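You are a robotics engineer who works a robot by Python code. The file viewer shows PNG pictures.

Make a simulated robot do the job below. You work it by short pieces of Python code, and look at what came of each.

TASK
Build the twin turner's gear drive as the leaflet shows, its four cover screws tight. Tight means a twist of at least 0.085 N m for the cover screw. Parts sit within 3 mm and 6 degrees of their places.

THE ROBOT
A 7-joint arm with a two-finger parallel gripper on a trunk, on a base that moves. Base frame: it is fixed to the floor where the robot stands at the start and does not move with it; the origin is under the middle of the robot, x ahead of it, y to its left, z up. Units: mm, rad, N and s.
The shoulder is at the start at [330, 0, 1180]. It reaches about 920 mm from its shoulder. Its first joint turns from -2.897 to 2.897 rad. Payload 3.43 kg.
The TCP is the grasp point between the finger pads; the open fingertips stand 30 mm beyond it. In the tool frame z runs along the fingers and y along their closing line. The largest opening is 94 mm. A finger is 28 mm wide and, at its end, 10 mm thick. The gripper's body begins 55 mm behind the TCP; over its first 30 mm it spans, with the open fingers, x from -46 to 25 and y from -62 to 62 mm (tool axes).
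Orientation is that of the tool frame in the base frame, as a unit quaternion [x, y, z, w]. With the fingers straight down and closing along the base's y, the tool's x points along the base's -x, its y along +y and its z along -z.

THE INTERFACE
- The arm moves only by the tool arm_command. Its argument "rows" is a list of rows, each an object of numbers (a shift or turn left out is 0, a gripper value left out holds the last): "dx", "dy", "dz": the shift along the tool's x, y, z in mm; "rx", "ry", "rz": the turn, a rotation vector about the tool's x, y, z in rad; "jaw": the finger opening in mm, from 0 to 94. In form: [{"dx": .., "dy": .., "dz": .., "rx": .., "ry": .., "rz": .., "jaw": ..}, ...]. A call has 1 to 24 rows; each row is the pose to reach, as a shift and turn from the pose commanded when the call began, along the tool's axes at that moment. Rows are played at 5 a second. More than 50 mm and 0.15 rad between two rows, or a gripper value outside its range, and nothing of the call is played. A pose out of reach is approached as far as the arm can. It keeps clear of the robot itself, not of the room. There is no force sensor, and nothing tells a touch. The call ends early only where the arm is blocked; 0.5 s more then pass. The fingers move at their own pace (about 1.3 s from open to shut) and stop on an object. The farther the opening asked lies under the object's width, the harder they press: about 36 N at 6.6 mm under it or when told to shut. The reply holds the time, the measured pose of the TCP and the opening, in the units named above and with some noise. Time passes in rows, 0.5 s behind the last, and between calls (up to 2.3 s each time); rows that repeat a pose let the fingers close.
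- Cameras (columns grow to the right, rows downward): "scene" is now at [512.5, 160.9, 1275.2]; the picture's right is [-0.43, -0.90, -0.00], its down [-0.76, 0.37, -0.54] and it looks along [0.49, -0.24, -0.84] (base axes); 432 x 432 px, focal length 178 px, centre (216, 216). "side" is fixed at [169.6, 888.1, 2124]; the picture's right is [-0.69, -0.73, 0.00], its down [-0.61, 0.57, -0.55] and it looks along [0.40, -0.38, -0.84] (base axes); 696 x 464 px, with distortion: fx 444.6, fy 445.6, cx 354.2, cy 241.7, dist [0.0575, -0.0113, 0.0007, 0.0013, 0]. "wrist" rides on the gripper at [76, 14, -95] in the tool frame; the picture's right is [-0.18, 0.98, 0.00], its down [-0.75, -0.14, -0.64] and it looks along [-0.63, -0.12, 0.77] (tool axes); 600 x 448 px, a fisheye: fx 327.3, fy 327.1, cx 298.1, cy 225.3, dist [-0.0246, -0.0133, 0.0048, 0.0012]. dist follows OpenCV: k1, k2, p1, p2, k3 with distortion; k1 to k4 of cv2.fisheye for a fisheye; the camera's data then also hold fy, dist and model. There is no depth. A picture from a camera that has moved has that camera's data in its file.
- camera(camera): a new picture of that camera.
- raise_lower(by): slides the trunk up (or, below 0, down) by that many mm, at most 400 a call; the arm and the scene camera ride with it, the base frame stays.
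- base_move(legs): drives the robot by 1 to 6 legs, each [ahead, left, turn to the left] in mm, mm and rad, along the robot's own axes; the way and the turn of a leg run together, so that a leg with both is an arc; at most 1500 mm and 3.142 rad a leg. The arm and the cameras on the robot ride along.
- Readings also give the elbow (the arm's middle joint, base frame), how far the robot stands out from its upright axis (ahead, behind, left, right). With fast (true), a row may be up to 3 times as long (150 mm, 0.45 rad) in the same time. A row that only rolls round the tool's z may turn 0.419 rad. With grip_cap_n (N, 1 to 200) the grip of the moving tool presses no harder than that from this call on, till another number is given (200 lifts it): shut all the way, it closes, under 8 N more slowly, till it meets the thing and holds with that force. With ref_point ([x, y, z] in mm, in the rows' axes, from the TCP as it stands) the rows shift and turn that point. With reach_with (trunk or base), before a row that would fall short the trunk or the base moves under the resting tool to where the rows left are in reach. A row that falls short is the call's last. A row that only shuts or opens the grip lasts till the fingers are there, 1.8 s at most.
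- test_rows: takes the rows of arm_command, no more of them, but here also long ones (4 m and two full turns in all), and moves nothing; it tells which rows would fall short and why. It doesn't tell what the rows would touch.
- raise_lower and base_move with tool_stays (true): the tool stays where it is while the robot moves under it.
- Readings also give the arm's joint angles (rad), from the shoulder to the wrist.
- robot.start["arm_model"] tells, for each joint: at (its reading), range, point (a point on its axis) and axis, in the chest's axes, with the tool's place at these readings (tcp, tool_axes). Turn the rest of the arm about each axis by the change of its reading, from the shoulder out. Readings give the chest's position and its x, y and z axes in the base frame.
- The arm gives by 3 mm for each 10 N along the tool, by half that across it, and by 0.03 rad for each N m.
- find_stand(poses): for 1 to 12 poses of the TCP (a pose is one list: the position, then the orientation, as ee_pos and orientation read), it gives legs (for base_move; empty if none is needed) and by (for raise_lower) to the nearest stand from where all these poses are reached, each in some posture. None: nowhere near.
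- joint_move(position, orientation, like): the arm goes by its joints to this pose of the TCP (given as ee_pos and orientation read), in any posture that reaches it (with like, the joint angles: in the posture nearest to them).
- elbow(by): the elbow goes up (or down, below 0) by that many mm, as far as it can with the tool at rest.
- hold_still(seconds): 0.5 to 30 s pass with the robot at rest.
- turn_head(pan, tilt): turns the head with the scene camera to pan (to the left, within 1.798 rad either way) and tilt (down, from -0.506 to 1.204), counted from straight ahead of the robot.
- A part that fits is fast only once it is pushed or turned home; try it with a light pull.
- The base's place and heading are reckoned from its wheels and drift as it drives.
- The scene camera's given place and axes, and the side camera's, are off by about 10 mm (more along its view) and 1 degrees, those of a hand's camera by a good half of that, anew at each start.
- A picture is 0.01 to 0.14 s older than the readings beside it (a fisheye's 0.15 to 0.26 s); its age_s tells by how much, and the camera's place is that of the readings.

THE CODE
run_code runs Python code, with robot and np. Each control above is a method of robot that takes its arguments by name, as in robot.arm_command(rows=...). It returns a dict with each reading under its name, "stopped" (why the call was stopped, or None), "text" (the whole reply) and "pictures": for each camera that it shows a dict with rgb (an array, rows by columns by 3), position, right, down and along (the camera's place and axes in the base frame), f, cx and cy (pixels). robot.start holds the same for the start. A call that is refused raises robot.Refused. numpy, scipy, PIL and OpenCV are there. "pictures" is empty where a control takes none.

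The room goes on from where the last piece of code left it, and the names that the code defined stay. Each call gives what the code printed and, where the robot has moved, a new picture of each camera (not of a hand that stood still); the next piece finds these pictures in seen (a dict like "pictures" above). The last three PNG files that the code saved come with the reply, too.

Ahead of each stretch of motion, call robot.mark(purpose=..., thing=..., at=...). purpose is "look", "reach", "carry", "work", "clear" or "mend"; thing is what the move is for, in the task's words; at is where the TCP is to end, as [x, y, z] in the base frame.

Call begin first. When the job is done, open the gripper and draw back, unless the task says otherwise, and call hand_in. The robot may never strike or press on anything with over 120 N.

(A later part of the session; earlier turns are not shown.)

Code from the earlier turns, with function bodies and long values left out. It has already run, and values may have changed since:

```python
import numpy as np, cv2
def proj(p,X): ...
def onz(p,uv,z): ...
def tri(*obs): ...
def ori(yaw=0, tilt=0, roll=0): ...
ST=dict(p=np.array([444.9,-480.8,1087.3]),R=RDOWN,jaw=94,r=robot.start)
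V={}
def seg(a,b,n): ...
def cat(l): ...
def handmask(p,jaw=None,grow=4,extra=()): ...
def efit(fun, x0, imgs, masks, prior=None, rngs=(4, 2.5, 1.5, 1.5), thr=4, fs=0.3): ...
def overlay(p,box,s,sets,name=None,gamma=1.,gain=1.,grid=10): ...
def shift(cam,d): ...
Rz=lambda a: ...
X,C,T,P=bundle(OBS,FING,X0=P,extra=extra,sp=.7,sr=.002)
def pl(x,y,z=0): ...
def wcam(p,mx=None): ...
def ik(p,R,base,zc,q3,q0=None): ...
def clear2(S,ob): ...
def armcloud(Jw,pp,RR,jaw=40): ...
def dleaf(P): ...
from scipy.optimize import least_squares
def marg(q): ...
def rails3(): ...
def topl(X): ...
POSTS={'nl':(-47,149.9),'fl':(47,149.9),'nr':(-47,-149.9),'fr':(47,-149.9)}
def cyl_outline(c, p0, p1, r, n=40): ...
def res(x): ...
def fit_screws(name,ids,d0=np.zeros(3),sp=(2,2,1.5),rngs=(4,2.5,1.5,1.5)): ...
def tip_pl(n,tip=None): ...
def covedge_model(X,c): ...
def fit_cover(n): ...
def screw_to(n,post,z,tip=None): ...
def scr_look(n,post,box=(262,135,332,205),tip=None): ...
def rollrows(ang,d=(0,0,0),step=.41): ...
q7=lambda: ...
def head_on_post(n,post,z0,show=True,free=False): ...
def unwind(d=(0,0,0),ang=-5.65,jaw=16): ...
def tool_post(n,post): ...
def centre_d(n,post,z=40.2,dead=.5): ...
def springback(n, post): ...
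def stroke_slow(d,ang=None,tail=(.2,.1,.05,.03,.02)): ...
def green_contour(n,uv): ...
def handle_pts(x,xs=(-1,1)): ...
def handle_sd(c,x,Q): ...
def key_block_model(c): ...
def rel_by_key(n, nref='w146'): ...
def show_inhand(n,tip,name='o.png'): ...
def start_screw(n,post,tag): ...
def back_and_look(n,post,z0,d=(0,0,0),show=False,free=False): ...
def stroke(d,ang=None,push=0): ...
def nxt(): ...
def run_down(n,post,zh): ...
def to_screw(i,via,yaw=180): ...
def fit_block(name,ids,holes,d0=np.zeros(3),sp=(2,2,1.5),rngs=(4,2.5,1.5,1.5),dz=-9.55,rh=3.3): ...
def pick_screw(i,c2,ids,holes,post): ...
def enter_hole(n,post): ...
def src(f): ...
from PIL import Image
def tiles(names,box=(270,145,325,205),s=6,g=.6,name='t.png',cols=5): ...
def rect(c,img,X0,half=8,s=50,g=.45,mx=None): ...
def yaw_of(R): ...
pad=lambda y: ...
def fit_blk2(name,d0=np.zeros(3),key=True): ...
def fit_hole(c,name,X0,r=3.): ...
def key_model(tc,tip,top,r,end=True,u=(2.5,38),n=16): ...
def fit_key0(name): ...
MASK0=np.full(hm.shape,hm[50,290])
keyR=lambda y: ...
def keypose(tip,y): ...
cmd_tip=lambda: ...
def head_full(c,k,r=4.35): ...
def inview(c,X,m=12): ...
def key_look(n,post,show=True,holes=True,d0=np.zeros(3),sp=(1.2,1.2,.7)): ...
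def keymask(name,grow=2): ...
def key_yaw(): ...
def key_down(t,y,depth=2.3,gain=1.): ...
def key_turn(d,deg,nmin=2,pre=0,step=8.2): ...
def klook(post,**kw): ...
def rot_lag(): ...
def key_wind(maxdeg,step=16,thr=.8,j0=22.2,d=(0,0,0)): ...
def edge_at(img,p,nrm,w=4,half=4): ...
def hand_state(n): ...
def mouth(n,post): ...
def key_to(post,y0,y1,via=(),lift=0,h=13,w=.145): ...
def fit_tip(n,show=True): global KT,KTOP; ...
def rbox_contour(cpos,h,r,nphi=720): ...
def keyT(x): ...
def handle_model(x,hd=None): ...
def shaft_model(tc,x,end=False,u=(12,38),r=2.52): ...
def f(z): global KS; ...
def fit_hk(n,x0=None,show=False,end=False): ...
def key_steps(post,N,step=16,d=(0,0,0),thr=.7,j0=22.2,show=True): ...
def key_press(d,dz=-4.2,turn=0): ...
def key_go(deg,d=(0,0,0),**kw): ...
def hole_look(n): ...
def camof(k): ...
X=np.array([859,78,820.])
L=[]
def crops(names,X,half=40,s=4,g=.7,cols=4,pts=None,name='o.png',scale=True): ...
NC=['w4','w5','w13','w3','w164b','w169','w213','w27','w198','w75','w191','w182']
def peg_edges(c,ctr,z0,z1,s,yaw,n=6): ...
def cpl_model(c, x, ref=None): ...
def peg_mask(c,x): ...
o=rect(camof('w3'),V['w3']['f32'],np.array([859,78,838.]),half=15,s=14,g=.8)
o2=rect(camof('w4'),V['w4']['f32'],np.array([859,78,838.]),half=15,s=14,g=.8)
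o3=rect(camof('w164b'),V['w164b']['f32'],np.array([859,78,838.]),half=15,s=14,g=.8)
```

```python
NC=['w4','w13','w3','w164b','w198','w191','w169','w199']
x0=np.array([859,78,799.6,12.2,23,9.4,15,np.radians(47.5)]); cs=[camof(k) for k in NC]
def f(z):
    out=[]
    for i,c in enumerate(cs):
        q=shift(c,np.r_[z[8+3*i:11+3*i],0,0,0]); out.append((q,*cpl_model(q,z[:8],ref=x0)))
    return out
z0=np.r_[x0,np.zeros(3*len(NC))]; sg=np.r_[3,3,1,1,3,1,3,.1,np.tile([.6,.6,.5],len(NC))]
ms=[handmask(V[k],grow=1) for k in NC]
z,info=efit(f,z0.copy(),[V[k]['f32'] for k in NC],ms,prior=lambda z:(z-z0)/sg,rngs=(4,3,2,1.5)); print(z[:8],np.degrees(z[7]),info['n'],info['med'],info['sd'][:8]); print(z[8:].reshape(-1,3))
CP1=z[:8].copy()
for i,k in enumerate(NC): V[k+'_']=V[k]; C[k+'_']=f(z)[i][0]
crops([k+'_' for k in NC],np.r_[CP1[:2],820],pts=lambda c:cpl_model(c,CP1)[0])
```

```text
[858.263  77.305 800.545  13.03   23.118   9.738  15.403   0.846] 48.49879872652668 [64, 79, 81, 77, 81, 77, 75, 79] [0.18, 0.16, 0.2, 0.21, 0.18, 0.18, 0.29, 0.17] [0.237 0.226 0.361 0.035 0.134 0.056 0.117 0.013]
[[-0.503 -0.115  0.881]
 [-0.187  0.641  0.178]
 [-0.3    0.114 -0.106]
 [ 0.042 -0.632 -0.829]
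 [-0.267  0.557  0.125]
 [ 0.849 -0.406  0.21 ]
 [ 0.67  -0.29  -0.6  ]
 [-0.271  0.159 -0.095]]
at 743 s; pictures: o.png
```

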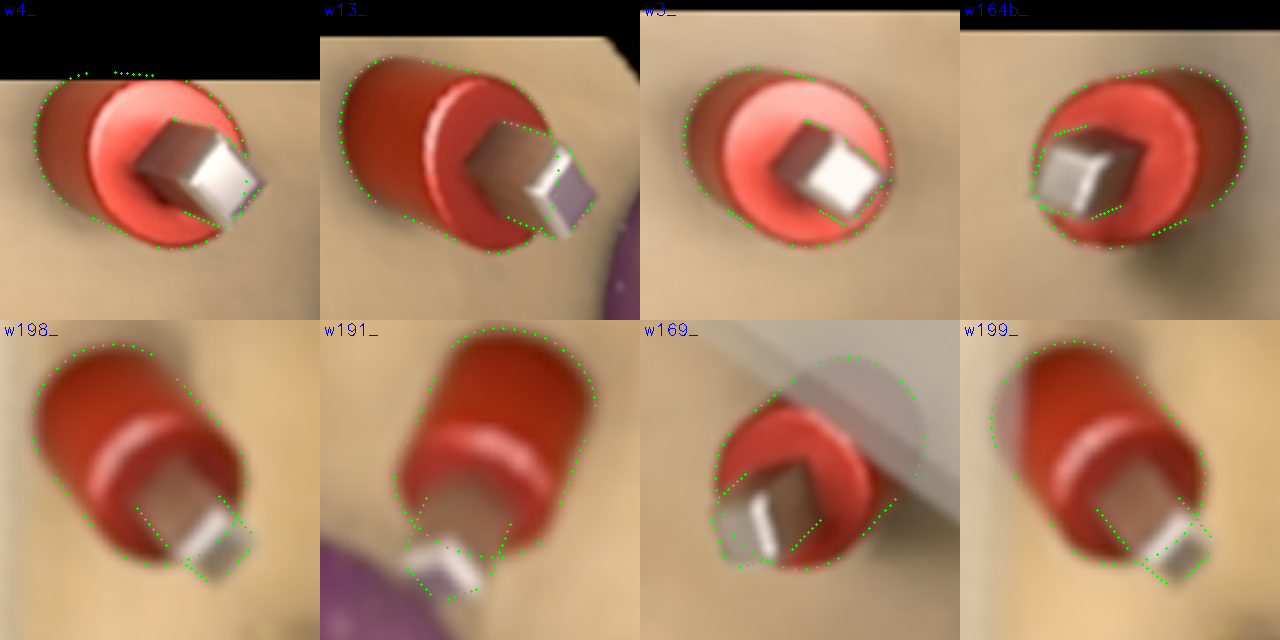

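```python
X2=np.array([1245,2,820.]); L=[]
for k in V:
    if not k.startswith('w') or k.endswith('_'): continue
    try:
        c=camof(k); uv=proj(c,[X2])[0]; d=X2-c['position']; D=np.linalg.norm(d); cs=d@np.array(c['along'])/D
        if cs>.45 and 10<uv[0]<590 and 10<uv[1]<330 and not handmask(V[k])[int(uv[1]),int(uv[0])]: L.append((round(D),k,np.round(uv).tolist(),round(np.degrees(np.arctan2(-d[1],-d[0]))),round(np.degrees(np.arccos(-d[2]/D))),k in C))
    except Exception as e: pass
L.sort(); print(*L[:30],sep='\n'); print([k for k in V if not k.startswith('w')])
crops([l[1] for l in L[:12]],X2,half=60,s=3,cols=4)
```

```text
(367, 'w98', [126.0, 209.0], -155, 77, False)
(369, 'w100', [127.0, 208.0], -155, 77, False)
(369, 'w99', [127.0, 208.0], -155, 77, False)
(371, 'w97', [126.0, 208.0], -155, 77, False)
(386, 'w96', [150.0, 188.0], -155, 72, False)
(389, 'w101', [160.0, 180.0], -155, 69, False)
(554, 'w2', [150.0, 137.0], 142, 54, True)
(560, 'w145b', [28.0, 301.0], -156, 69, True)
(560, 'w166', [18.0, 291.0], 168, 69, True)
(560, 'w167', [17.0, 291.0], 168, 69, True)
(560, 'w169', [19.0, 294.0], 168, 69, True)
(561, 'w143a', [28.0, 302.0], -156, 69, True)
(561, 'w143b', [28.0, 303.0], -156, 69, True)
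(561, 'w145a', [27.0, 301.0], -156, 69, True)
(562, 'w165', [18.0, 290.0], 168, 69, True)
(562, 'w168', [18.0, 292.0], 168, 69, True)
(564, 'w135', [41.0, 312.0], -156, 69, True)
(564, 'w137', [39.0, 312.0], -156, 69, True)
(564, 'w139', [39.0, 310.0], -156, 69, True)
(564, 'w141b', [40.0, 311.0], -156, 69, True)
(564, 'w164a', [23.0, 293.0], 168, 69, True)
(565, 'w133', [38.0, 308.0], -156, 69, True)
(565, 'w141a', [42.0, 313.0], -156, 69, True)
(565, 'w163', [23.0, 291.0], 168, 68, True)
(568, 'w162', [25.0, 288.0], 168, 68, True)
(578, 'w114', [194.0, 174.0], 152, 66, False)
(578, 'w114b', [194.0, 174.0], 152, 66, False)
(592, 'w193', [40.0, 223.0], -154, 65, True)
(598, 'w194', [60.0, 236.0], -155, 65, True)
(605, 'w196', [89.0, 250.0], -156, 65, True)
['c0', 's0', 'c1', 'c2', 's1', 'c3', 's2', 'c4', 's3', 's4', 'c5', 's5', 'c6', 'c7', 's6']
at 743 s; pictures: o.png
```

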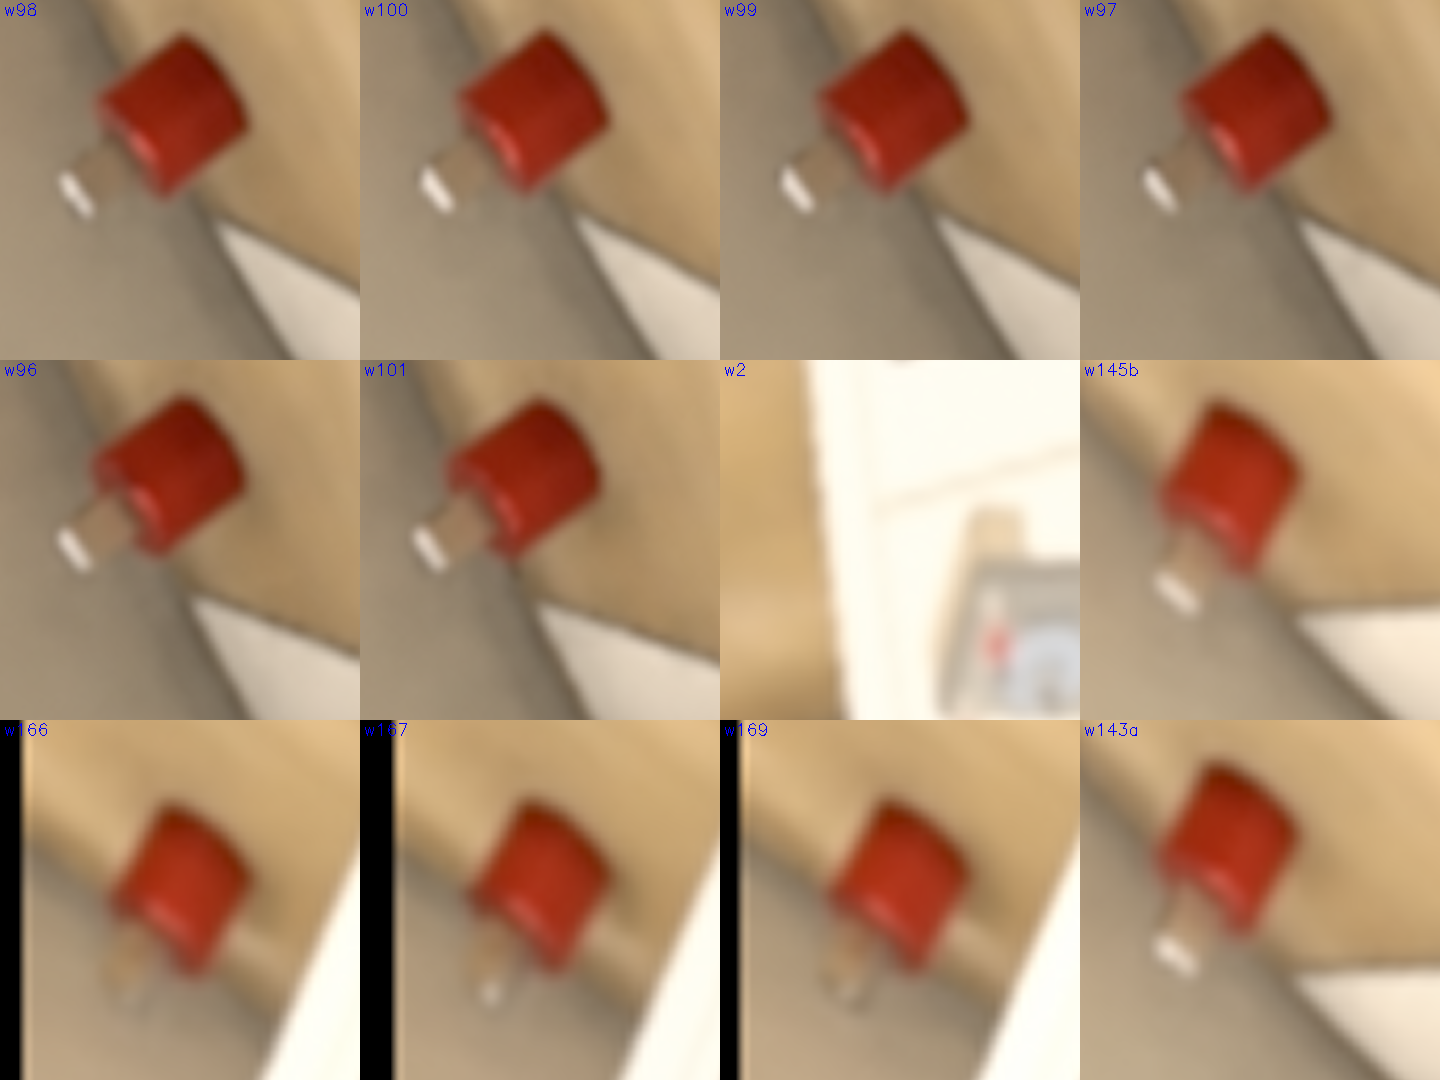

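```python
NC2=['w98','w96','w101','w145b','w166','w169','w135','w194','w196']; cs=[camof(k) for k in NC2]
CB=np.array([0,0,799.9,13.0,23.8,9.75,15.5,0.])
def body_model(c,xy,z0=799.9):
    return cyl_outline(c,np.r_[xy,z0+.3],np.r_[xy,z0+23.5],13.0,n=48)
def f(z):
    return [(q,*body_model(q,z[:2],z[2])) for i,c in enumerate(cs) for q in [shift(c,np.r_[0,0,0,z[3+3*i:6+3*i]])]]
z0=np.r_[1250,0,799.9,np.zeros(3*len(NC2))]; sg=np.r_[10,10,.7,np.full(3*len(NC2),.003)]
z,info=efit(f,z0.copy(),[V[k]['f32'] for k in NC2],[MASK0]*len(NC2),prior=lambda z:(z-z0)/sg,rngs=(6,4,3,2,1.5)); print(z[:3],info['n'],info['med'],info['sd'][:3]); CP2=z[:2].copy()
Image.fromarray(np.hstack([V[k]['f32'].astype(np.uint8) for k in ('w98','w101')])).resize((1800,672),Image.BICUBIC).save('o.png')
Image.fromarray(np.hstack([V[k]['f32'].astype(np.uint8) for k in ('c0','c1','c2')])).save('t.png')
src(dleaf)
```

```text
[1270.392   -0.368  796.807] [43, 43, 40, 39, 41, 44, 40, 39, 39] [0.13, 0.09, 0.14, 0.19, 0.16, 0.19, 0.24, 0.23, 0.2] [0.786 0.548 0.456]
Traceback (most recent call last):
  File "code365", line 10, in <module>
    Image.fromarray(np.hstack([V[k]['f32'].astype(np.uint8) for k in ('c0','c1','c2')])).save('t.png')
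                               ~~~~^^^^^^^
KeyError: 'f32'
at 743 s; pictures: o.png
```

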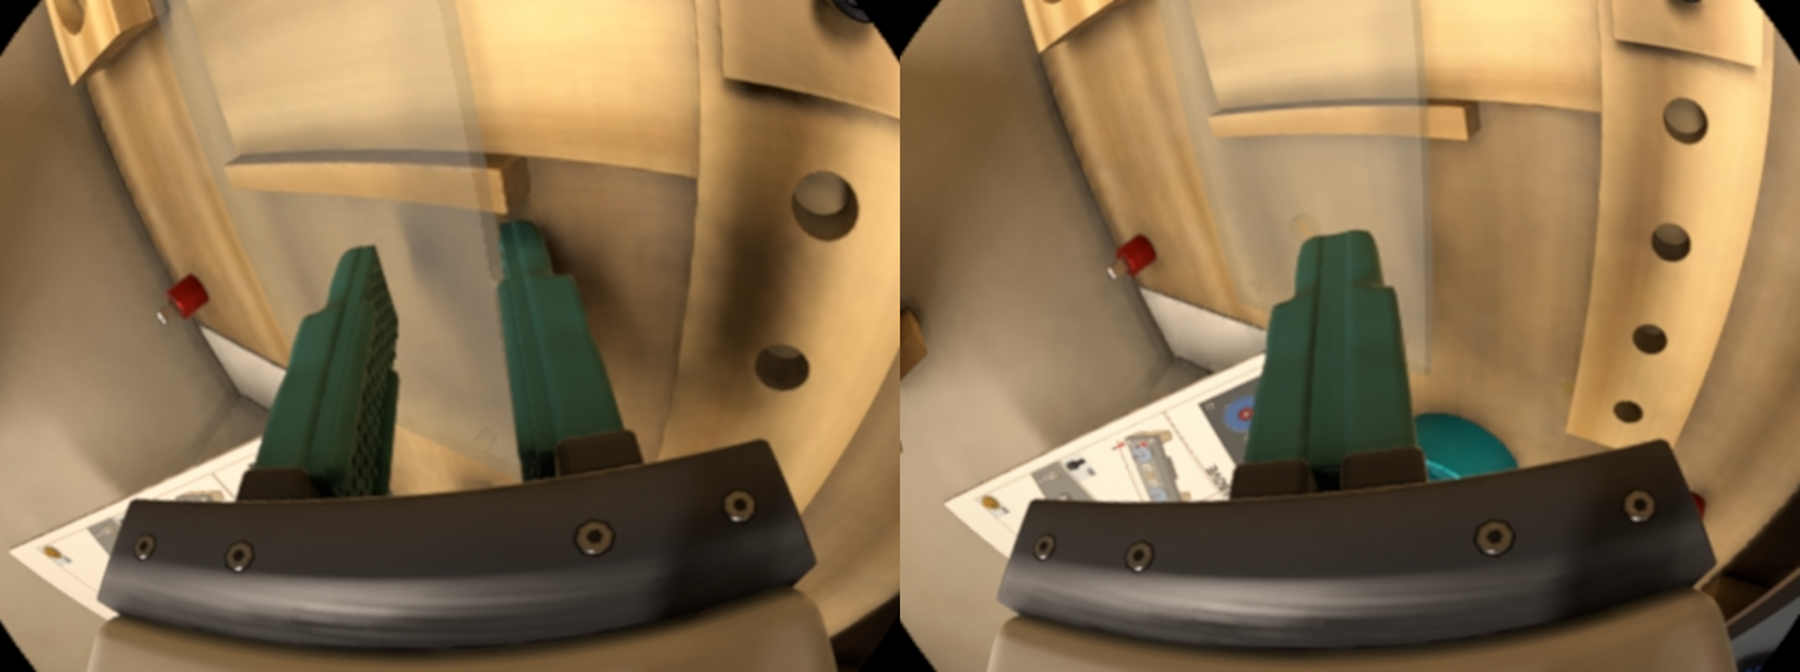

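```python
def views_of(X,n=14,vmax=330):
    L=[]
    for k in V:
        if not k.startswith('w') or k.endswith('_'): continue
        try:
            c=camof(k); uv=proj(c,[X])[0]; d=X-c['position']; D=np.linalg.norm(d); cs=d@np.array(c['along'])/D
            if cs>.3 and 5<uv[0]<595 and 5<uv[1]<440 and np.hypot(uv[0]-298,uv[1]-225)<335 and not handmask(V[k])[int(uv[1]),int(uv[0])]: L.append((round(D),k,np.round(uv).tolist(),np.round(c['position']).tolist()))
        except Exception as e: pass
    L.sort(); return L
for nm,X in (('shelf',np.array([1200,-50,1060.])),('leaftop',np.array([1250,50,1090.]))):
    print(nm); print(*views_of(X)[:25],sep='\n')
print(V['s6'].keys(),V['c7'].keys())
for k in ('c0','c1','c2','c3','c4','c5','c6','c7'): print(k,np.round(V[k]['position']),np.round(V[k]['along'],2))
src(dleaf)
```

```text
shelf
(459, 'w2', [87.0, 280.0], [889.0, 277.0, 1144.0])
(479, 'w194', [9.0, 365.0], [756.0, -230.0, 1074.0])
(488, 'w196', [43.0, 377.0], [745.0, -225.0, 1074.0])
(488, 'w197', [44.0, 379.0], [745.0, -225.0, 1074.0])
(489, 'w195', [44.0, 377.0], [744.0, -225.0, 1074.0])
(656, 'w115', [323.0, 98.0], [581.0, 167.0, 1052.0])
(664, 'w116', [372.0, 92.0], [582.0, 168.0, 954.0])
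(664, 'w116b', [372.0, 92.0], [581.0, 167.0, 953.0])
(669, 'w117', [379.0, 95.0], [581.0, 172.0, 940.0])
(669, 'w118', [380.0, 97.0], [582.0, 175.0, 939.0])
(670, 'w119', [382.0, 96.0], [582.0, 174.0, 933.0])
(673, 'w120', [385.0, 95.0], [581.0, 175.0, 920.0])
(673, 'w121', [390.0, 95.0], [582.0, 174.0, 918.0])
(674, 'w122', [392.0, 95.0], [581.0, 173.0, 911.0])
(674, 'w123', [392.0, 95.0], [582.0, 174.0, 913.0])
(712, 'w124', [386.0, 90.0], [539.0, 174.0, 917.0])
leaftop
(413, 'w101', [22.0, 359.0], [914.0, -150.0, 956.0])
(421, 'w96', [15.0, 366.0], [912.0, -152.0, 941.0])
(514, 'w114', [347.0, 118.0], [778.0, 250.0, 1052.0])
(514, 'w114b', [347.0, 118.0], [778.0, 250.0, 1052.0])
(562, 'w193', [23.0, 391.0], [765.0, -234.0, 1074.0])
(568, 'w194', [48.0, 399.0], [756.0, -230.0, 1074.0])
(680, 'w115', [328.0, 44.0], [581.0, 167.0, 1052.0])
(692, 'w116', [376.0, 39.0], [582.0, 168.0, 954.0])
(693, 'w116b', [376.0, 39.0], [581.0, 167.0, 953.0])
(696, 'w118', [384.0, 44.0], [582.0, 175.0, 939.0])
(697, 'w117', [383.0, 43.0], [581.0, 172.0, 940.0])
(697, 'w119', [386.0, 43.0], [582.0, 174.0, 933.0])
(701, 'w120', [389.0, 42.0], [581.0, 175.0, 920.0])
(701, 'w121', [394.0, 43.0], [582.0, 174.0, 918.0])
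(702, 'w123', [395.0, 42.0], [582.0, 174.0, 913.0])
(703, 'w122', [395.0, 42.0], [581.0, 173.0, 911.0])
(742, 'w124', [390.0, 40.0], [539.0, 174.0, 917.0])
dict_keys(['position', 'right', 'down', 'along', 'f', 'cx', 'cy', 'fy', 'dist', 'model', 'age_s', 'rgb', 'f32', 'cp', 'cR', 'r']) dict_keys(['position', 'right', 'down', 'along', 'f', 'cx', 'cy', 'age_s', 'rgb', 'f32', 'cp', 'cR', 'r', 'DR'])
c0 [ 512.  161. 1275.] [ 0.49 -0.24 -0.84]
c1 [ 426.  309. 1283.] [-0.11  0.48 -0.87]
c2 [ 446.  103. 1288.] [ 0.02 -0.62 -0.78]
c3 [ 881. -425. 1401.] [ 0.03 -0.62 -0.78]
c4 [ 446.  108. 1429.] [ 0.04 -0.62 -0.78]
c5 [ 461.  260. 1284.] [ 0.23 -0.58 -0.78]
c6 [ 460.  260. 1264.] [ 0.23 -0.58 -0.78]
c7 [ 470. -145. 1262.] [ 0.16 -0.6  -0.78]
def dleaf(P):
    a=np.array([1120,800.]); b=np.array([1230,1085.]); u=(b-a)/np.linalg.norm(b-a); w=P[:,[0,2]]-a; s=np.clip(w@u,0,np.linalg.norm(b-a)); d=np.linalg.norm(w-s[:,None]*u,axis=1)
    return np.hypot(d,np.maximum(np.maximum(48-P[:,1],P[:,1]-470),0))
at 743 s; pictures: none, as the robot has not moved
```

```python
overlay(camof('w115'),(230,0,480,200),5,[],name='o.png',grid=20,gamma=.8)
overlay(camof('w196'),(0,200,200,448),4,[],name='t.png',grid=20,gamma=.8)
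overlay(camof('w2'),(0,60,260,400),3,[],name='m.png',grid=20,gamma=.8)
```

```text
at 743 s; pictures: o.png, t.png, m.png
```

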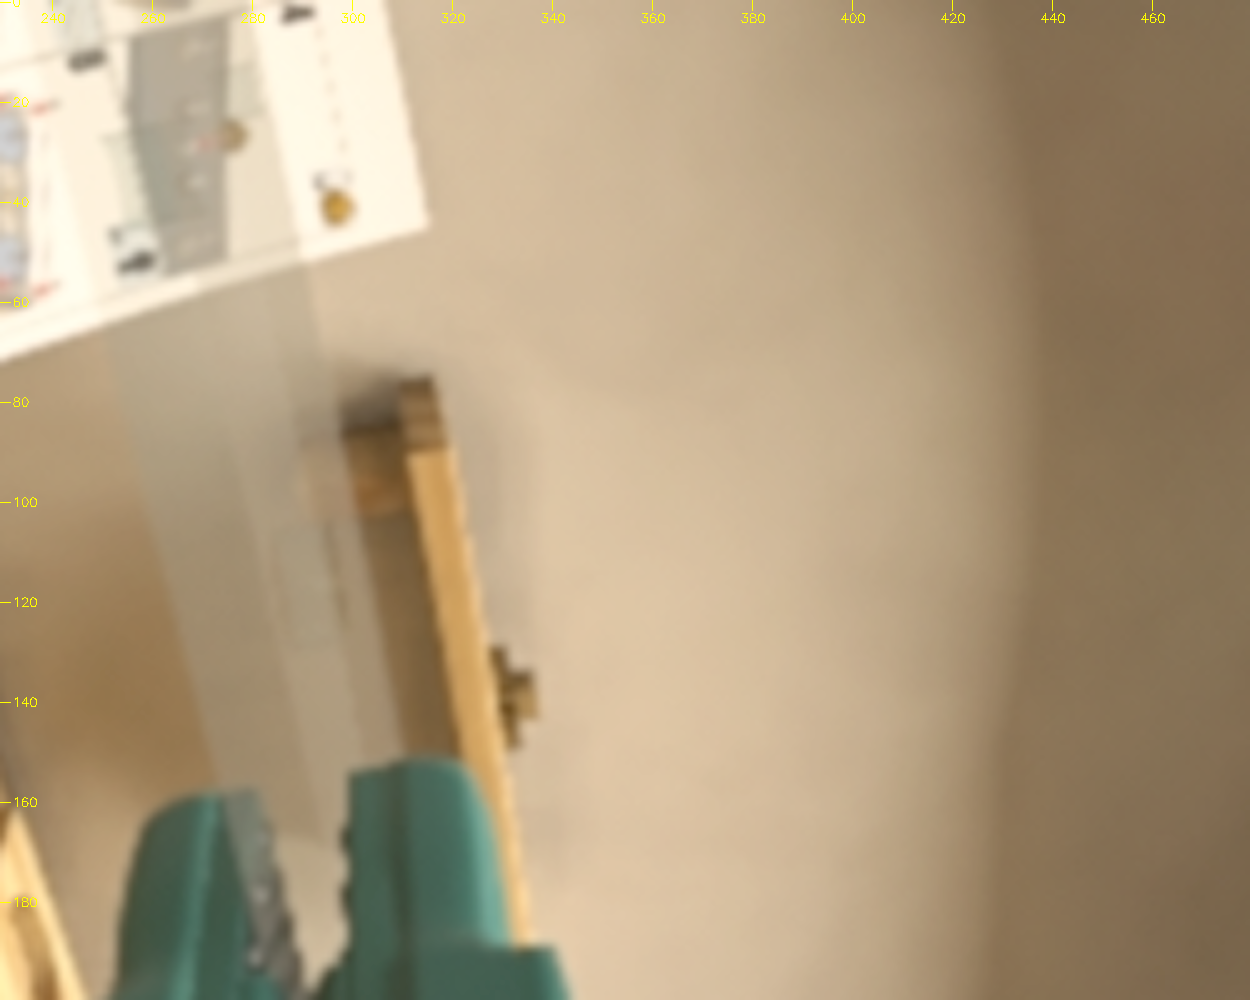

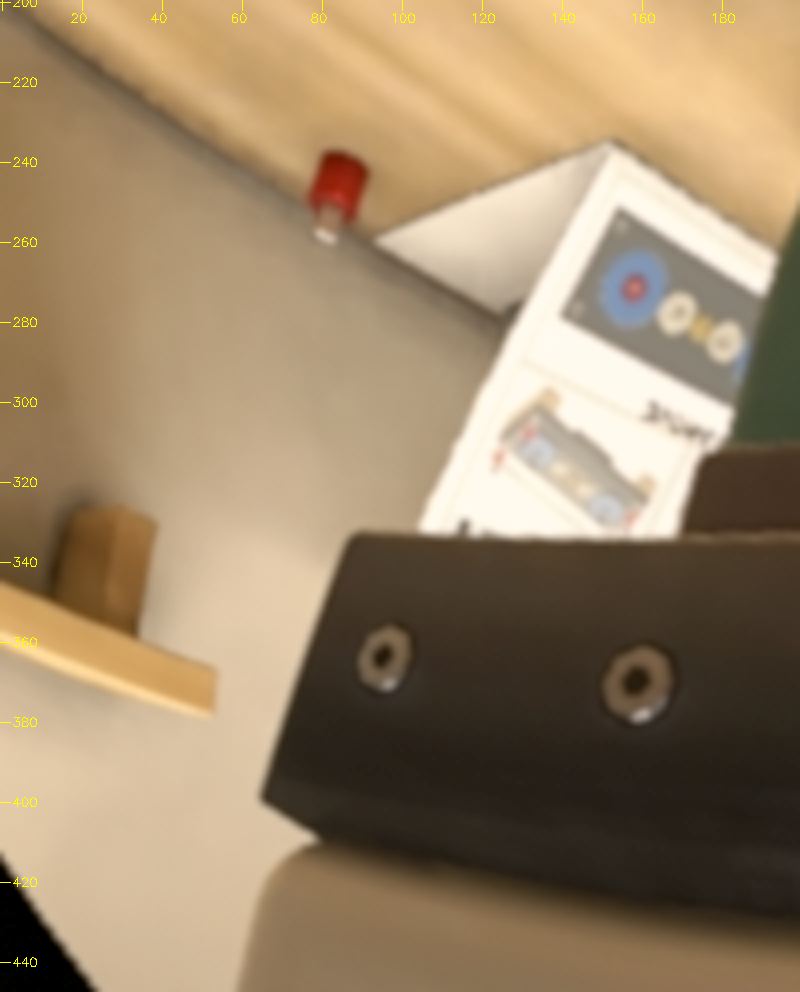

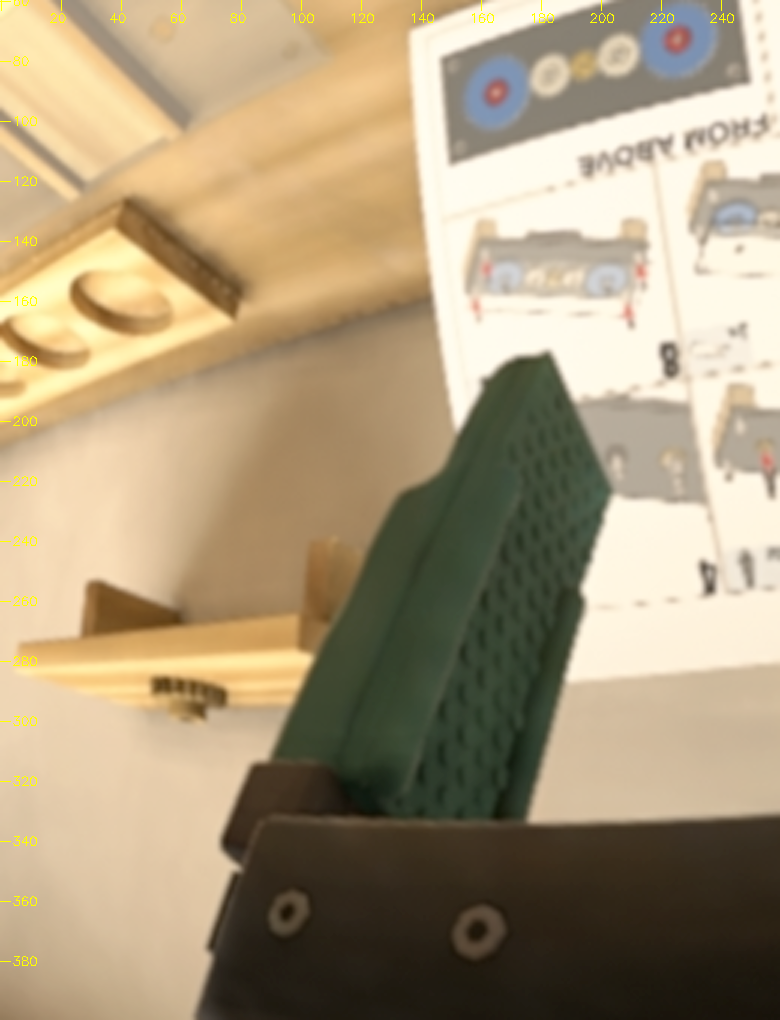

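```python
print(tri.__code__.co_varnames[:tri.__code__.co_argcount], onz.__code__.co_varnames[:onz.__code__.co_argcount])
def tri2(obs):
    s=least_squares(lambda X:np.concatenate([proj(camof(k),[X])[0]-uv for k,uv in obs]),[1200,0,1000.]); return np.round(s.x),np.round(s.fun,1)
def onz2(k,uv,z): 
    return np.round(least_squares(lambda X:proj(camof(k),[np.r_[X,z]])[0]-uv,[1200,0.]).x)
print('shelf corner',tri2([('w115',(319,90)),('w196',(53,378))]))
print('bracket low front',tri2([('w115',(290,95)),('w196',(29,326)),('w2',(103,240))]))
print('leaf top',tri2([('w115',(315,45)),('w98',(7,367)),('w101',(30,336)),('w193',(22,372))]))
for uv in((152,235),(93,260),(20,214),(60,241)): print(uv,onz2('w196',uv,799))
for uv in((60,185),(135,161),(0,208)): print('w2 wall',uv,onz2('w2',uv,799))
print('holder',onz2('w2',(41,126),799),onz2('w2',(79,165),799),'leaf',onz2('w2',(136,70),799))
```

```text
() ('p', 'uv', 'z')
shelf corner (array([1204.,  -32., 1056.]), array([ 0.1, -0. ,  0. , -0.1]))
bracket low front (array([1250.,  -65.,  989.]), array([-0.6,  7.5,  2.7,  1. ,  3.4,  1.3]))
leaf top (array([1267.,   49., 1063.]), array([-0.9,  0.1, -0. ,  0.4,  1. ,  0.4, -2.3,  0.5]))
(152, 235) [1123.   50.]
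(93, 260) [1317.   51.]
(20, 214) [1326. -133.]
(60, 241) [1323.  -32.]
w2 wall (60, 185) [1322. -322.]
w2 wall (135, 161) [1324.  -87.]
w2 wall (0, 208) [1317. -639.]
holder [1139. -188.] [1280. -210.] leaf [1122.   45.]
at 743 s; pictures: none, as the robot has not moved
```

```python
def Dbox(lo,hi):
    lo=np.array(lo,float); hi=np.array(hi,float)
    return lambda P:np.linalg.norm(np.maximum(np.maximum(lo-P,P-hi),0),axis=1)+np.minimum(np.max(np.maximum(lo-P,P-hi),axis=1),0)
def Dcyl(x,y,r,top):
    def f(P):
        a=np.hypot(P[:,0]-x,P[:,1]-y)-r; b=P[:,2]-top; return np.hypot(np.maximum(a,0),np.maximum(b,0))+np.minimum(np.maximum(a,b),0)
    return f
def Dleaf(P):
    a=np.array([1121,800.]); b=np.array([1267,1065.]); u=(b-a)/np.linalg.norm(b-a); w=P[:,[0,2]]-a; s=np.clip(w@u,0,np.linalg.norm(b-a)); d=np.linalg.norm(w-s[:,None]*u,axis=1)
    return np.hypot(d,np.maximum(np.maximum(47-P[:,1],P[:,1]-470),0))
cov=Dbox([-62,-166,-70],[62,166,38.5])
OC=dict(leaf=Dleaf,shelf=Dbox([1202,-340,1040],[1330,-30,1058]),brk=Dbox([1225,-85,980],[1330,-52,1045]),wall=lambda P:1321-P[:,0],purple=Dcyl(884,162,38.5,958),yel=Dcyl(1020,-525,42,985),teal=Dcyl(1000,110,42,850),
        key=Dbox([866,-319,800],[949,-298,922]),holder=Dbox([1135,-700,790],[1285,-150,825]),cover=lambda P:cov(topl(P)),
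        screws=lambda P:np.min([Dcyl(*pl(*POSTS[k],0)[:2],4.5,906.6)(P) for k in POSTS],axis=0),block=Dbox([885,-335,790],[932,20,828]),rails=Dbox([930,-300,790],[1130,-90,825]))
OCb=dict(OC,bench=lambda P:P[:,2]-799.8)
def grasp_pose(G,yaw,tilt,zt=24,xt=0):
    R=ori(yaw,tilt); return np.array(G,float)-R.apply([xt,0,zt]),R
qn=np.array(ST['r']['joint angles'])
def best_ik(p,R,base,zc,q0,jaw,ob,q3s=(-1.3,-1.6,-1.9)):
    out=[]
    for q3 in q3s:
        o=ik(p,R,base,zc,q3,q0)
        if o[1]<.5: out.append((min(marg(o[0]),.3),o))
    if not out: return None
    o=max(out,key=lambda t:t[0])[1]; return o
for sh in ((560,-400),(560,-330),(600,-420),(520,-300)):
  for th in (.45,):
    base=np.array([sh[0]-330*np.cos(th),sh[1]-330*np.sin(th),th]); print('shoulder',sh,'base',base)
    for tl in (-25,-32,-40):
        for yw in (190,205,220):
            p,R=grasp_pose([1266,0,815],yw,tl); o=best_ik(p,R,base,1114,qn,38,OC,q3s=(-1.6,))
            if o is None: print('  ',tl,yw,'-'); continue
            c=clear2(armcloud(*o[2:],38),OC); print('  ',tl,yw,np.round(o[0],2).tolist(),'m%.2f'%marg(o[0]),sorted([(v[0],k,v[1]) for k,v in c.items()])[:3])
```

```text
shoulder (560, -400) base [ 262.852 -543.539    0.45 ]
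   -25 190 -
   -25 205 -
   -25 220 -
   -32 190 -
   -32 205 [0.13, 1.43, -1.6, 0.25, -1.67, 0.88, 0.17] m0.22 [(-8, 'shelf', 'wrist'), (2, 'brk', 'wrist'), (13, 'wall', 'cam')]
   -32 220 [0.15, 1.41, -1.6, 0.2, -1.43, 0.86, -0.26] m0.16 [(-3, 'brk', 'flange'), (0, 'shelf', 'fore'), (9, 'wall', 'cam')]
   -40 190 [0.18, 1.44, -1.6, 0.49, -2.09, 0.89, 0.8] m0.46 [(-3, 'shelf', 'wrist'), (10, 'leaf', 'body'), (11, 'brk', 'wrist')]
   -40 205 [0.28, 1.42, -1.6, 0.59, -1.93, 0.78, 0.46] m0.55 [(-7, 'shelf', 'wrist'), (10, 'brk', 'wrist'), (27, 'leaf', 'body')]
   -40 220 [0.33, 1.39, -1.6, 0.55, -1.62, 0.7, -0.03] m0.51 [(8, 'shelf', 'fore'), (13, 'brk', 'cam'), (24, 'wall', 'finger')]
shoulder (560, -330) base [ 262.852 -473.539    0.45 ]
   -25 190 [0.24, 1.46, -1.6, 0.37, -1.78, 1.06, 0.47] m0.34 [(-15, 'brk', 'wrist'), (-8, 'shelf', 'wrist'), (2, 'wall', 'cam')]
   -25 205 [0.31, 1.45, -1.6, 0.43, -1.66, 1.02, 0.16] m0.39 [(-16, 'brk', 'wrist'), (-9, 'shelf', 'wrist'), (-3, 'wall', 'cam')]
   -25 220 [0.32, 1.43, -1.6, 0.37, -1.5, 1.01, -0.23] m0.34 [(-14, 'brk', 'wrist'), (-9, 'shelf', 'wrist'), (-4, 'wall', 'cam')]
   -32 190 [0.35, 1.45, -1.6, 0.64, -1.96, 1.0, 0.69] m0.61 [(-14, 'brk', 'wrist'), (-8, 'shelf', 'wrist'), (11, 'leaf', 'body')]
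   -32 205 [0.42, 1.44, -1.6, 0.68, -1.81, 0.91, 0.34] m0.64 [(-8, 'shelf', 'wrist'), (-4, 'brk', 'wrist'), (13, 'wall', 'cam')]
   -32 220 [0.45, 1.42, -1.6, 0.63, -1.59, 0.87, -0.08] m0.59 [(-7, 'shelf', 'fore'), (-3, 'brk', 'flange'), (9, 'wall', 'cam')]
   -40 190 [0.43, 1.43, -1.6, 0.84, -2.18, 0.96, 0.89] m0.68 [(-4, 'shelf', 'wrist'), (8, 'brk', 'wrist'), (10, 'leaf', 'body')]
   -40 205 [0.51, 1.41, -1.6, 0.86, -2.0, 0.81, 0.53] m0.75 [(-7, 'shelf', 'wrist'), (6, 'brk', 'wrist'), (27, 'leaf', 'body')]
   -40 220 [0.55, 1.39, -1.6, 0.8, -1.7, 0.72, 0.03] m0.77 [(5, 'shelf', 'fore'), (13, 'brk', 'cam'), (24, 'wall', 'finger')]
shoulder (600, -420) base [ 302.852 -563.539    0.45 ]
   -25 190 -
   -25 205 [0.09, 1.45, -1.6, 0.27, -1.67, 1.02, 0.23] m0.24 [(-15, 'brk', 'wrist'), (-9, 'shelf', 'wrist'), (-3, 'wall', 'cam')]
   -25 220 [0.13, 1.44, -1.6, 0.27, -1.53, 1.0, -0.12] m0.23 [(-13, 'brk', 'flange'), (-9, 'shelf', 'wrist'), (-4, 'wall', 'cam')]
   -32 190 [0.14, 1.46, -1.6, 0.5, -1.98, 1.02, 0.76] m0.46 [(-14, 'brk', 'wrist'), (-8, 'shelf', 'fore'), (11, 'leaf', 'body')]
   -32 205 [0.23, 1.44, -1.6, 0.59, -1.86, 0.94, 0.47] m0.56 [(-12, 'brk', 'wrist'), (-8, 'shelf', 'wrist'), (13, 'wall', 'cam')]
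   -32 220 [0.28, 1.42, -1.6, 0.58, -1.67, 0.88, 0.08] m0.55 [(-9, 'shelf', 'wrist'), (-3, 'brk', 'flange'), (9, 'wall', 'cam')]
   -40 190 [0.22, 1.44, -1.6, 0.72, -2.2, 1.0, 0.99] m0.66 [(-4, 'shelf', 'wrist'), (7, 'brk', 'wrist'), (10, 'leaf', 'body')]
   -40 205 [0.32, 1.43, -1.6, 0.8, -2.08, 0.86, 0.68] m0.74 [(-7, 'shelf', 'wrist'), (-4, 'brk', 'wrist'), (27, 'leaf', 'body')]
   -40 220 [0.38, 1.4, -1.6, 0.78, -1.82, 0.74, 0.24] m0.75 [(-8, 'shelf', 'fore'), (13, 'brk', 'cam'), (24, 'wall', 'finger')]
shoulder (520, -300) base [ 222.852 -443.539    0.45 ]
   -25 190 -
   -25 205 -
   -25 220 -
   -32 190 [0.29, 1.44, -1.6, 0.35, -1.81, 0.92, 0.43] m0.32 [(-7, 'shelf', 'wrist'), (-3, 'brk', 'wrist'), (11, 'leaf', 'body')]
   -32 205 [0.36, 1.43, -1.6, 0.39, -1.64, 0.87, 0.07] m0.36 [(-8, 'shelf', 'wrist'), (8, 'brk', 'wrist'), (13, 'wall', 'cam')]
   -32 220 [0.34, 1.4, -1.6, 0.27, -1.37, 0.88, -0.41] m0.24 [(-3, 'brk', 'flange'), (4, 'shelf', 'wrist'), (9, 'wall', 'cam')]
   -40 190 [0.41, 1.43, -1.6, 0.64, -2.06, 0.86, 0.7] m0.60 [(-2, 'shelf', 'wrist'), (10, 'leaf', 'body'), (13, 'brk', 'wrist')]
   -40 205 [0.48, 1.41, -1.6, 0.66, -1.83, 0.74, 0.29] m0.62 [(2, 'shelf', 'wrist'), (13, 'brk', 'cam'), (27, 'leaf', 'body')]
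   -40 220 [0.5, 1.38, -1.6, 0.57, -1.48, 0.71, -0.26] m0.53 [(13, 'brk', 'cam'), (24, 'shelf', 'fore'), (24, 'wall', 'finger')]
at 743 s; pictures: none, as the robot has not moved
```

```python
OC['yel']=Dcyl(1020,-525,42,960); OC['teal2']=Dcyl(1020,-630,42,960); OCb=dict(OC,bench=lambda P:P[:,2]-799.8)
SL=pl(.3,100,0); SR=pl(.3,-100,0)
def rep(nm,p,R,base,jaw,zc=1114,q0=None,q3=-1.6,ob=OCb,skip=()):
    o=ik(p,R,base,zc,q3,qn if q0 is None else q0)
    if o[1]>.5: print('  ',nm,'-'); return None
    S=armcloud(*o[2:],jaw); S.pop('finger') if 'finger' in skip else None
    c=clear2(S,ob); print('  ',nm,np.round(o[0],2).tolist(),'m%.2f'%marg(o[0]),sorted([(v[0],k,v[1]) for k,v in c.items()])[:3]); return o
for sh,th in (((540,-450),0.),((520,-400),0.)):
    base=np.array([sh[0]-330*np.cos(th),sh[1]-330*np.sin(th),th]); print('shoulder',sh,'base',base)
    for tl in (-48,-55,-62):
        for yw in (195,205,215): rep(('c2',tl,yw),*grasp_pose([1266,0,820],yw,tl,22),base,38,skip=('finger',))
    for yw in (225,245,269,290,315): rep(('L',yw),*grasp_pose(SL+[0,0,62],yw,-55,22),base,26,skip=('finger',))
    for yw,tl in ((48.5,10),(48.5,15),(56,10),(56,15)): rep(('c1',yw,tl),*grasp_pose([858.3,77.3,832],yw,tl,24),base,22,q0=np.r_[qn[:6],-2.5],skip=('finger',))
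    for yw in (-91,-1,89): rep(('R',yw),*grasp_pose(SR+[0,0,74],yw,12,24),base,12,q0=np.r_[qn[:6],-1.3-np.radians(yw)],skip=('finger',))
```

```text
shoulder (540, -450) base [ 210. -450.    0.]
   ('c2', -48, 195) -
   ('c2', -48, 205) [-0.42, 1.39, -1.6, 0.16, -1.77, 0.56, 0.27] m0.13 [(4, 'brk', 'cam'), (26, 'shelf', 'wrist'), (29, 'leaf', 'body')]
   ('c2', -48, 215) [-0.35, 1.36, -1.6, 0.2, -1.5, 0.52, -0.11] m0.16 [(1, 'brk', 'cam'), (38, 'bench', 'body'), (40, 'key', 'elbow')]
   ('c2', -55, 195) [-0.41, 1.4, -1.6, 0.33, -2.31, 0.62, 0.9] m0.29 [(8, 'brk', 'cam'), (20, 'leaf', 'body'), (27, 'bench', 'body')]
   ('c2', -55, 205) [-0.29, 1.38, -1.6, 0.45, -2.17, 0.52, 0.66] m0.41 [(-2, 'brk', 'cam'), (27, 'bench', 'body'), (32, 'leaf', 'body')]
   ('c2', -55, 215) [-0.24, 1.35, -1.6, 0.43, -1.79, 0.4, 0.18] m0.40 [(-6, 'brk', 'cam'), (27, 'bench', 'body'), (34, 'key', 'elbow')]
   ('c2', -62, 195) [-0.35, 1.38, -1.6, 0.52, -2.63, 0.65, 1.2] m0.23 [(16, 'bench', 'body'), (21, 'leaf', 'body'), (22, 'brk', 'cam')]
   ('c2', -62, 205) [-0.24, 1.37, -1.6, 0.61, -2.52, 0.5, 1.0] m0.34 [(16, 'bench', 'body'), (16, 'brk', 'cam'), (31, 'rails', 'body')]
   ('c2', -62, 215) [-0.18, 1.34, -1.6, 0.56, -2.12, 0.31, 0.49] m0.52 [(5, 'brk', 'cam'), (16, 'bench', 'body'), (30, 'key', 'elbow')]
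   ('L', 225) [-0.49, 1.58, -1.6, 1.9, -2.53, 1.59, 1.62] m0.33 [(30, 'cover', 'body'), (88, 'screws', 'body'), (130, 'bench', 'body')]
   ('L', 245) [-0.31, 1.58, -1.6, 1.99, -2.5, 1.22, 1.35] m0.36 [(30, 'cover', 'body'), (106, 'screws', 'body'), (129, 'key', 'elbow')]
   ('L', 269) [-0.15, 1.53, -1.6, 1.9, -2.22, 0.75, 0.76] m0.64 [(30, 'cover', 'body'), (104, 'purple', 'body'), (107, 'key', 'elbow')]
   ('L', 290) [-0.09, 1.4, -1.6, 1.69, -1.55, 0.61, -0.23] m0.76 [(30, 'cover', 'body'), (60, 'key', 'elbow'), (80, 'purple', 'body')]
   ('L', 315) [-0.18, 1.36, -1.6, 1.42, -0.97, 0.89, -1.08] m0.81 [(30, 'cover', 'body'), (39, 'key', 'elbow'), (50, 'purple', 'body')]
   ('c1', 48.5, 10) [-0.38, 1.5, -1.6, 1.23, -1.75, 1.39, -2.37] m0.61 [(5, 'cover', 'body'), (10, 'purple', 'body'), (56, 'screws', 'body')]
   ('c1', 48.5, 15) [-0.34, 1.49, -1.6, 1.32, -1.84, 1.35, -2.3] m0.66 [(2, 'cover', 'body'), (18, 'purple', 'body'), (57, 'screws', 'body')]
   ('c1', 56, 10) [-0.37, 1.49, -1.6, 1.23, -1.74, 1.38, -2.51] m0.49 [(5, 'cover', 'body'), (15, 'purple', 'body'), (53, 'screws', 'body')]
   ('c1', 56, 15) [-0.32, 1.49, -1.6, 1.33, -1.81, 1.32, -2.44] m0.56 [(2, 'cover', 'body'), (22, 'purple', 'body'), (54, 'screws', 'body')]
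   ('R', -91) [-0.22, 1.72, -1.6, 1.75, -1.35, 1.71, 0.42] m0.30 [(108, 'cover', 'body'), (117, 'screws', 'body'), (143, 'purple', 'cam')]
   ('R', -1) [-0.18, 1.81, -1.6, 1.97, -1.53, 1.57, -0.98] m0.35 [(101, 'screws', 'body'), (108, 'cover', 'body'), (205, 'purple', 'body')]
   ('R', 89) [0.02, 1.82, -1.6, 2.05, -1.46, 1.25, -2.66] m0.34 [(101, 'screws', 'body'), (108, 'cover', 'body'), (181, 'key', 'cam')]
shoulder (520, -400) base [ 190. -400.    0.]
   ('c2', -48, 195) [-0.33, 1.41, -1.6, 0.28, -2.03, 0.65, 0.6] m0.25 [(8, 'brk', 'cam'), (18, 'leaf', 'body'), (24, 'shelf', 'wrist')]
   ('c2', -48, 205) [-0.24, 1.39, -1.6, 0.37, -1.85, 0.58, 0.33] m0.34 [(4, 'brk', 'cam'), (23, 'shelf', 'wrist'), (29, 'leaf', 'body')]
   ('c2', -48, 215) [-0.2, 1.36, -1.6, 0.34, -1.53, 0.53, -0.11] m0.31 [(1, 'brk', 'cam'), (38, 'bench', 'body'), (40, 'key', 'elbow')]
   ('c2', -55, 195) [-0.24, 1.4, -1.6, 0.52, -2.36, 0.64, 0.92] m0.48 [(8, 'brk', 'cam'), (20, 'leaf', 'body'), (27, 'bench', 'body')]
   ('c2', -55, 205) [-0.16, 1.38, -1.6, 0.56, -2.16, 0.51, 0.62] m0.52 [(-2, 'brk', 'cam'), (27, 'bench', 'body'), (32, 'leaf', 'body')]
   ('c2', -55, 215) [-0.12, 1.34, -1.6, 0.51, -1.73, 0.4, 0.08] m0.48 [(-6, 'brk', 'cam'), (27, 'bench', 'body'), (30, 'key', 'elbow')]
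   ('c2', -62, 195) [-0.2, 1.37, -1.6, 0.66, -2.65, 0.65, 1.19] m0.21 [(16, 'bench', 'body'), (21, 'leaf', 'body'), (22, 'brk', 'cam')]
   ('c2', -62, 205) [-0.12, 1.36, -1.6, 0.69, -2.5, 0.48, 0.94] m0.36 [(16, 'bench', 'body'), (16, 'brk', 'cam'), (31, 'rails', 'body')]
   ('c2', -62, 215) [-0.07, 1.32, -1.6, 0.61, -1.98, 0.28, 0.31] m0.57 [(5, 'brk', 'cam'), (16, 'bench', 'body'), (23, 'key', 'elbow')]
   ('L', 225) [-0.36, 1.58, -1.6, 2.06, -2.53, 1.61, 1.63] m0.33 [(30, 'cover', 'body'), (88, 'screws', 'body'), (130, 'bench', 'body')]
   ('L', 245) [-0.17, 1.58, -1.6, 2.13, -2.51, 1.22, 1.35] m0.35 [(30, 'cover', 'body'), (106, 'screws', 'body'), (129, 'key', 'elbow')]
   ('L', 269) [0.01, 1.51, -1.6, 2.01, -2.19, 0.74, 0.7] m0.56 [(30, 'cover', 'body'), (101, 'key', 'elbow'), (104, 'purple', 'body')]
   ('L', 290) [0.05, 1.37, -1.6, 1.79, -1.52, 0.65, -0.3] m0.77 [(30, 'cover', 'body'), (52, 'key', 'elbow'), (80, 'purple', 'body')]
   ('L', 315) [-0.04, 1.34, -1.6, 1.52, -0.99, 0.93, -1.09] m0.82 [(30, 'cover', 'body'), (32, 'key', 'elbow'), (50, 'purple', 'body')]
   ('c1', 48.5, 10) [-0.23, 1.49, -1.6, 1.38, -1.77, 1.4, -2.36] m0.61 [(5, 'cover', 'body'), (10, 'purple', 'body'), (56, 'screws', 'body')]
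   ('c1', 48.5, 15) [-0.2, 1.48, -1.6, 1.47, -1.85, 1.36, -2.3] m0.65 [(2, 'cover', 'body'), (18, 'purple', 'body'), (57, 'screws', 'body')]
   ('c1', 56, 10) [-0.22, 1.49, -1.6, 1.38, -1.75, 1.38, -2.51] m0.50 [(5, 'cover', 'body'), (15, 'purple', 'body'), (53, 'screws', 'body')]
   ('c1', 56, 15) [-0.18, 1.48, -1.6, 1.47, -1.82, 1.33, -2.45] m0.56 [(2, 'cover', 'body'), (22, 'purple', 'body'), (54, 'screws', 'body')]
   ('R', -91) [-0.07, 1.74, -1.6, 1.88, -1.34, 1.69, 0.39] m0.32 [(108, 'cover', 'body'), (117, 'screws', 'body'), (143, 'purple', 'cam')]
   ('R', -1) [-0.02, 1.85, -1.6, 2.09, -1.52, 1.52, -1.01] m0.31 [(101, 'screws', 'body'), (108, 'cover', 'body'), (205, 'purple', 'body')]
   ('R', 89) [0.18, 1.84, -1.6, 2.14, -1.44, 1.21, -2.74] m0.26 [(101, 'screws', 'body'), (108, 'cover', 'body'), (181, 'key', 'cam')]
at 743 s; pictures: none, as the robot has not moved
```

```python
print('+y corner',tri2([('w115',(290,94)),('w196',(38,330))]))
print('-y corner',tri2([('w115',(292,103)),('w196',(29,326)),('w2',(102,240))]))
def boxpts(lo,hi,n=12):
    P=[]
    for a in range(3):
        b,c=[i for i in range(3) if i!=a]
        for s in (0,1):
            for t in (0,1):
                for u in np.linspace(0,1,n):
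                    p=np.zeros(3); p[a]=lo[a]+u*(hi[a]-lo[a]); p[b]=(lo,hi)[s][b]; p[c]=(lo,hi)[t][c]; P.append(p)
    return np.array(P)
B=np.vstack([boxpts([1243,-72,992],[1323,-54,1042]),boxpts([1204,-330,1041],[1323,-32,1056],24)])
crops(['w115','w196','w2','w122'],np.array([1250,-60,1020.]),half=120,s=3,cols=2,pts=lambda c:B)
crops(['w98','w100','w96','w101','w145b','w166','w169','w196'],np.r_[CP2,826],half=30,s=6,cols=4,g=.9,name='t.png')
```

```text
+y corner (array([1261.,  -49.,  990.]), array([-1.6,  0.6, -0.4,  1.2]))
-y corner (array([1246.,  -69.,  990.]), array([-1.7,  2.1,  0.9,  0.3,  0.5,  1.4]))
at 743 s; pictures: o.png, t.png
```

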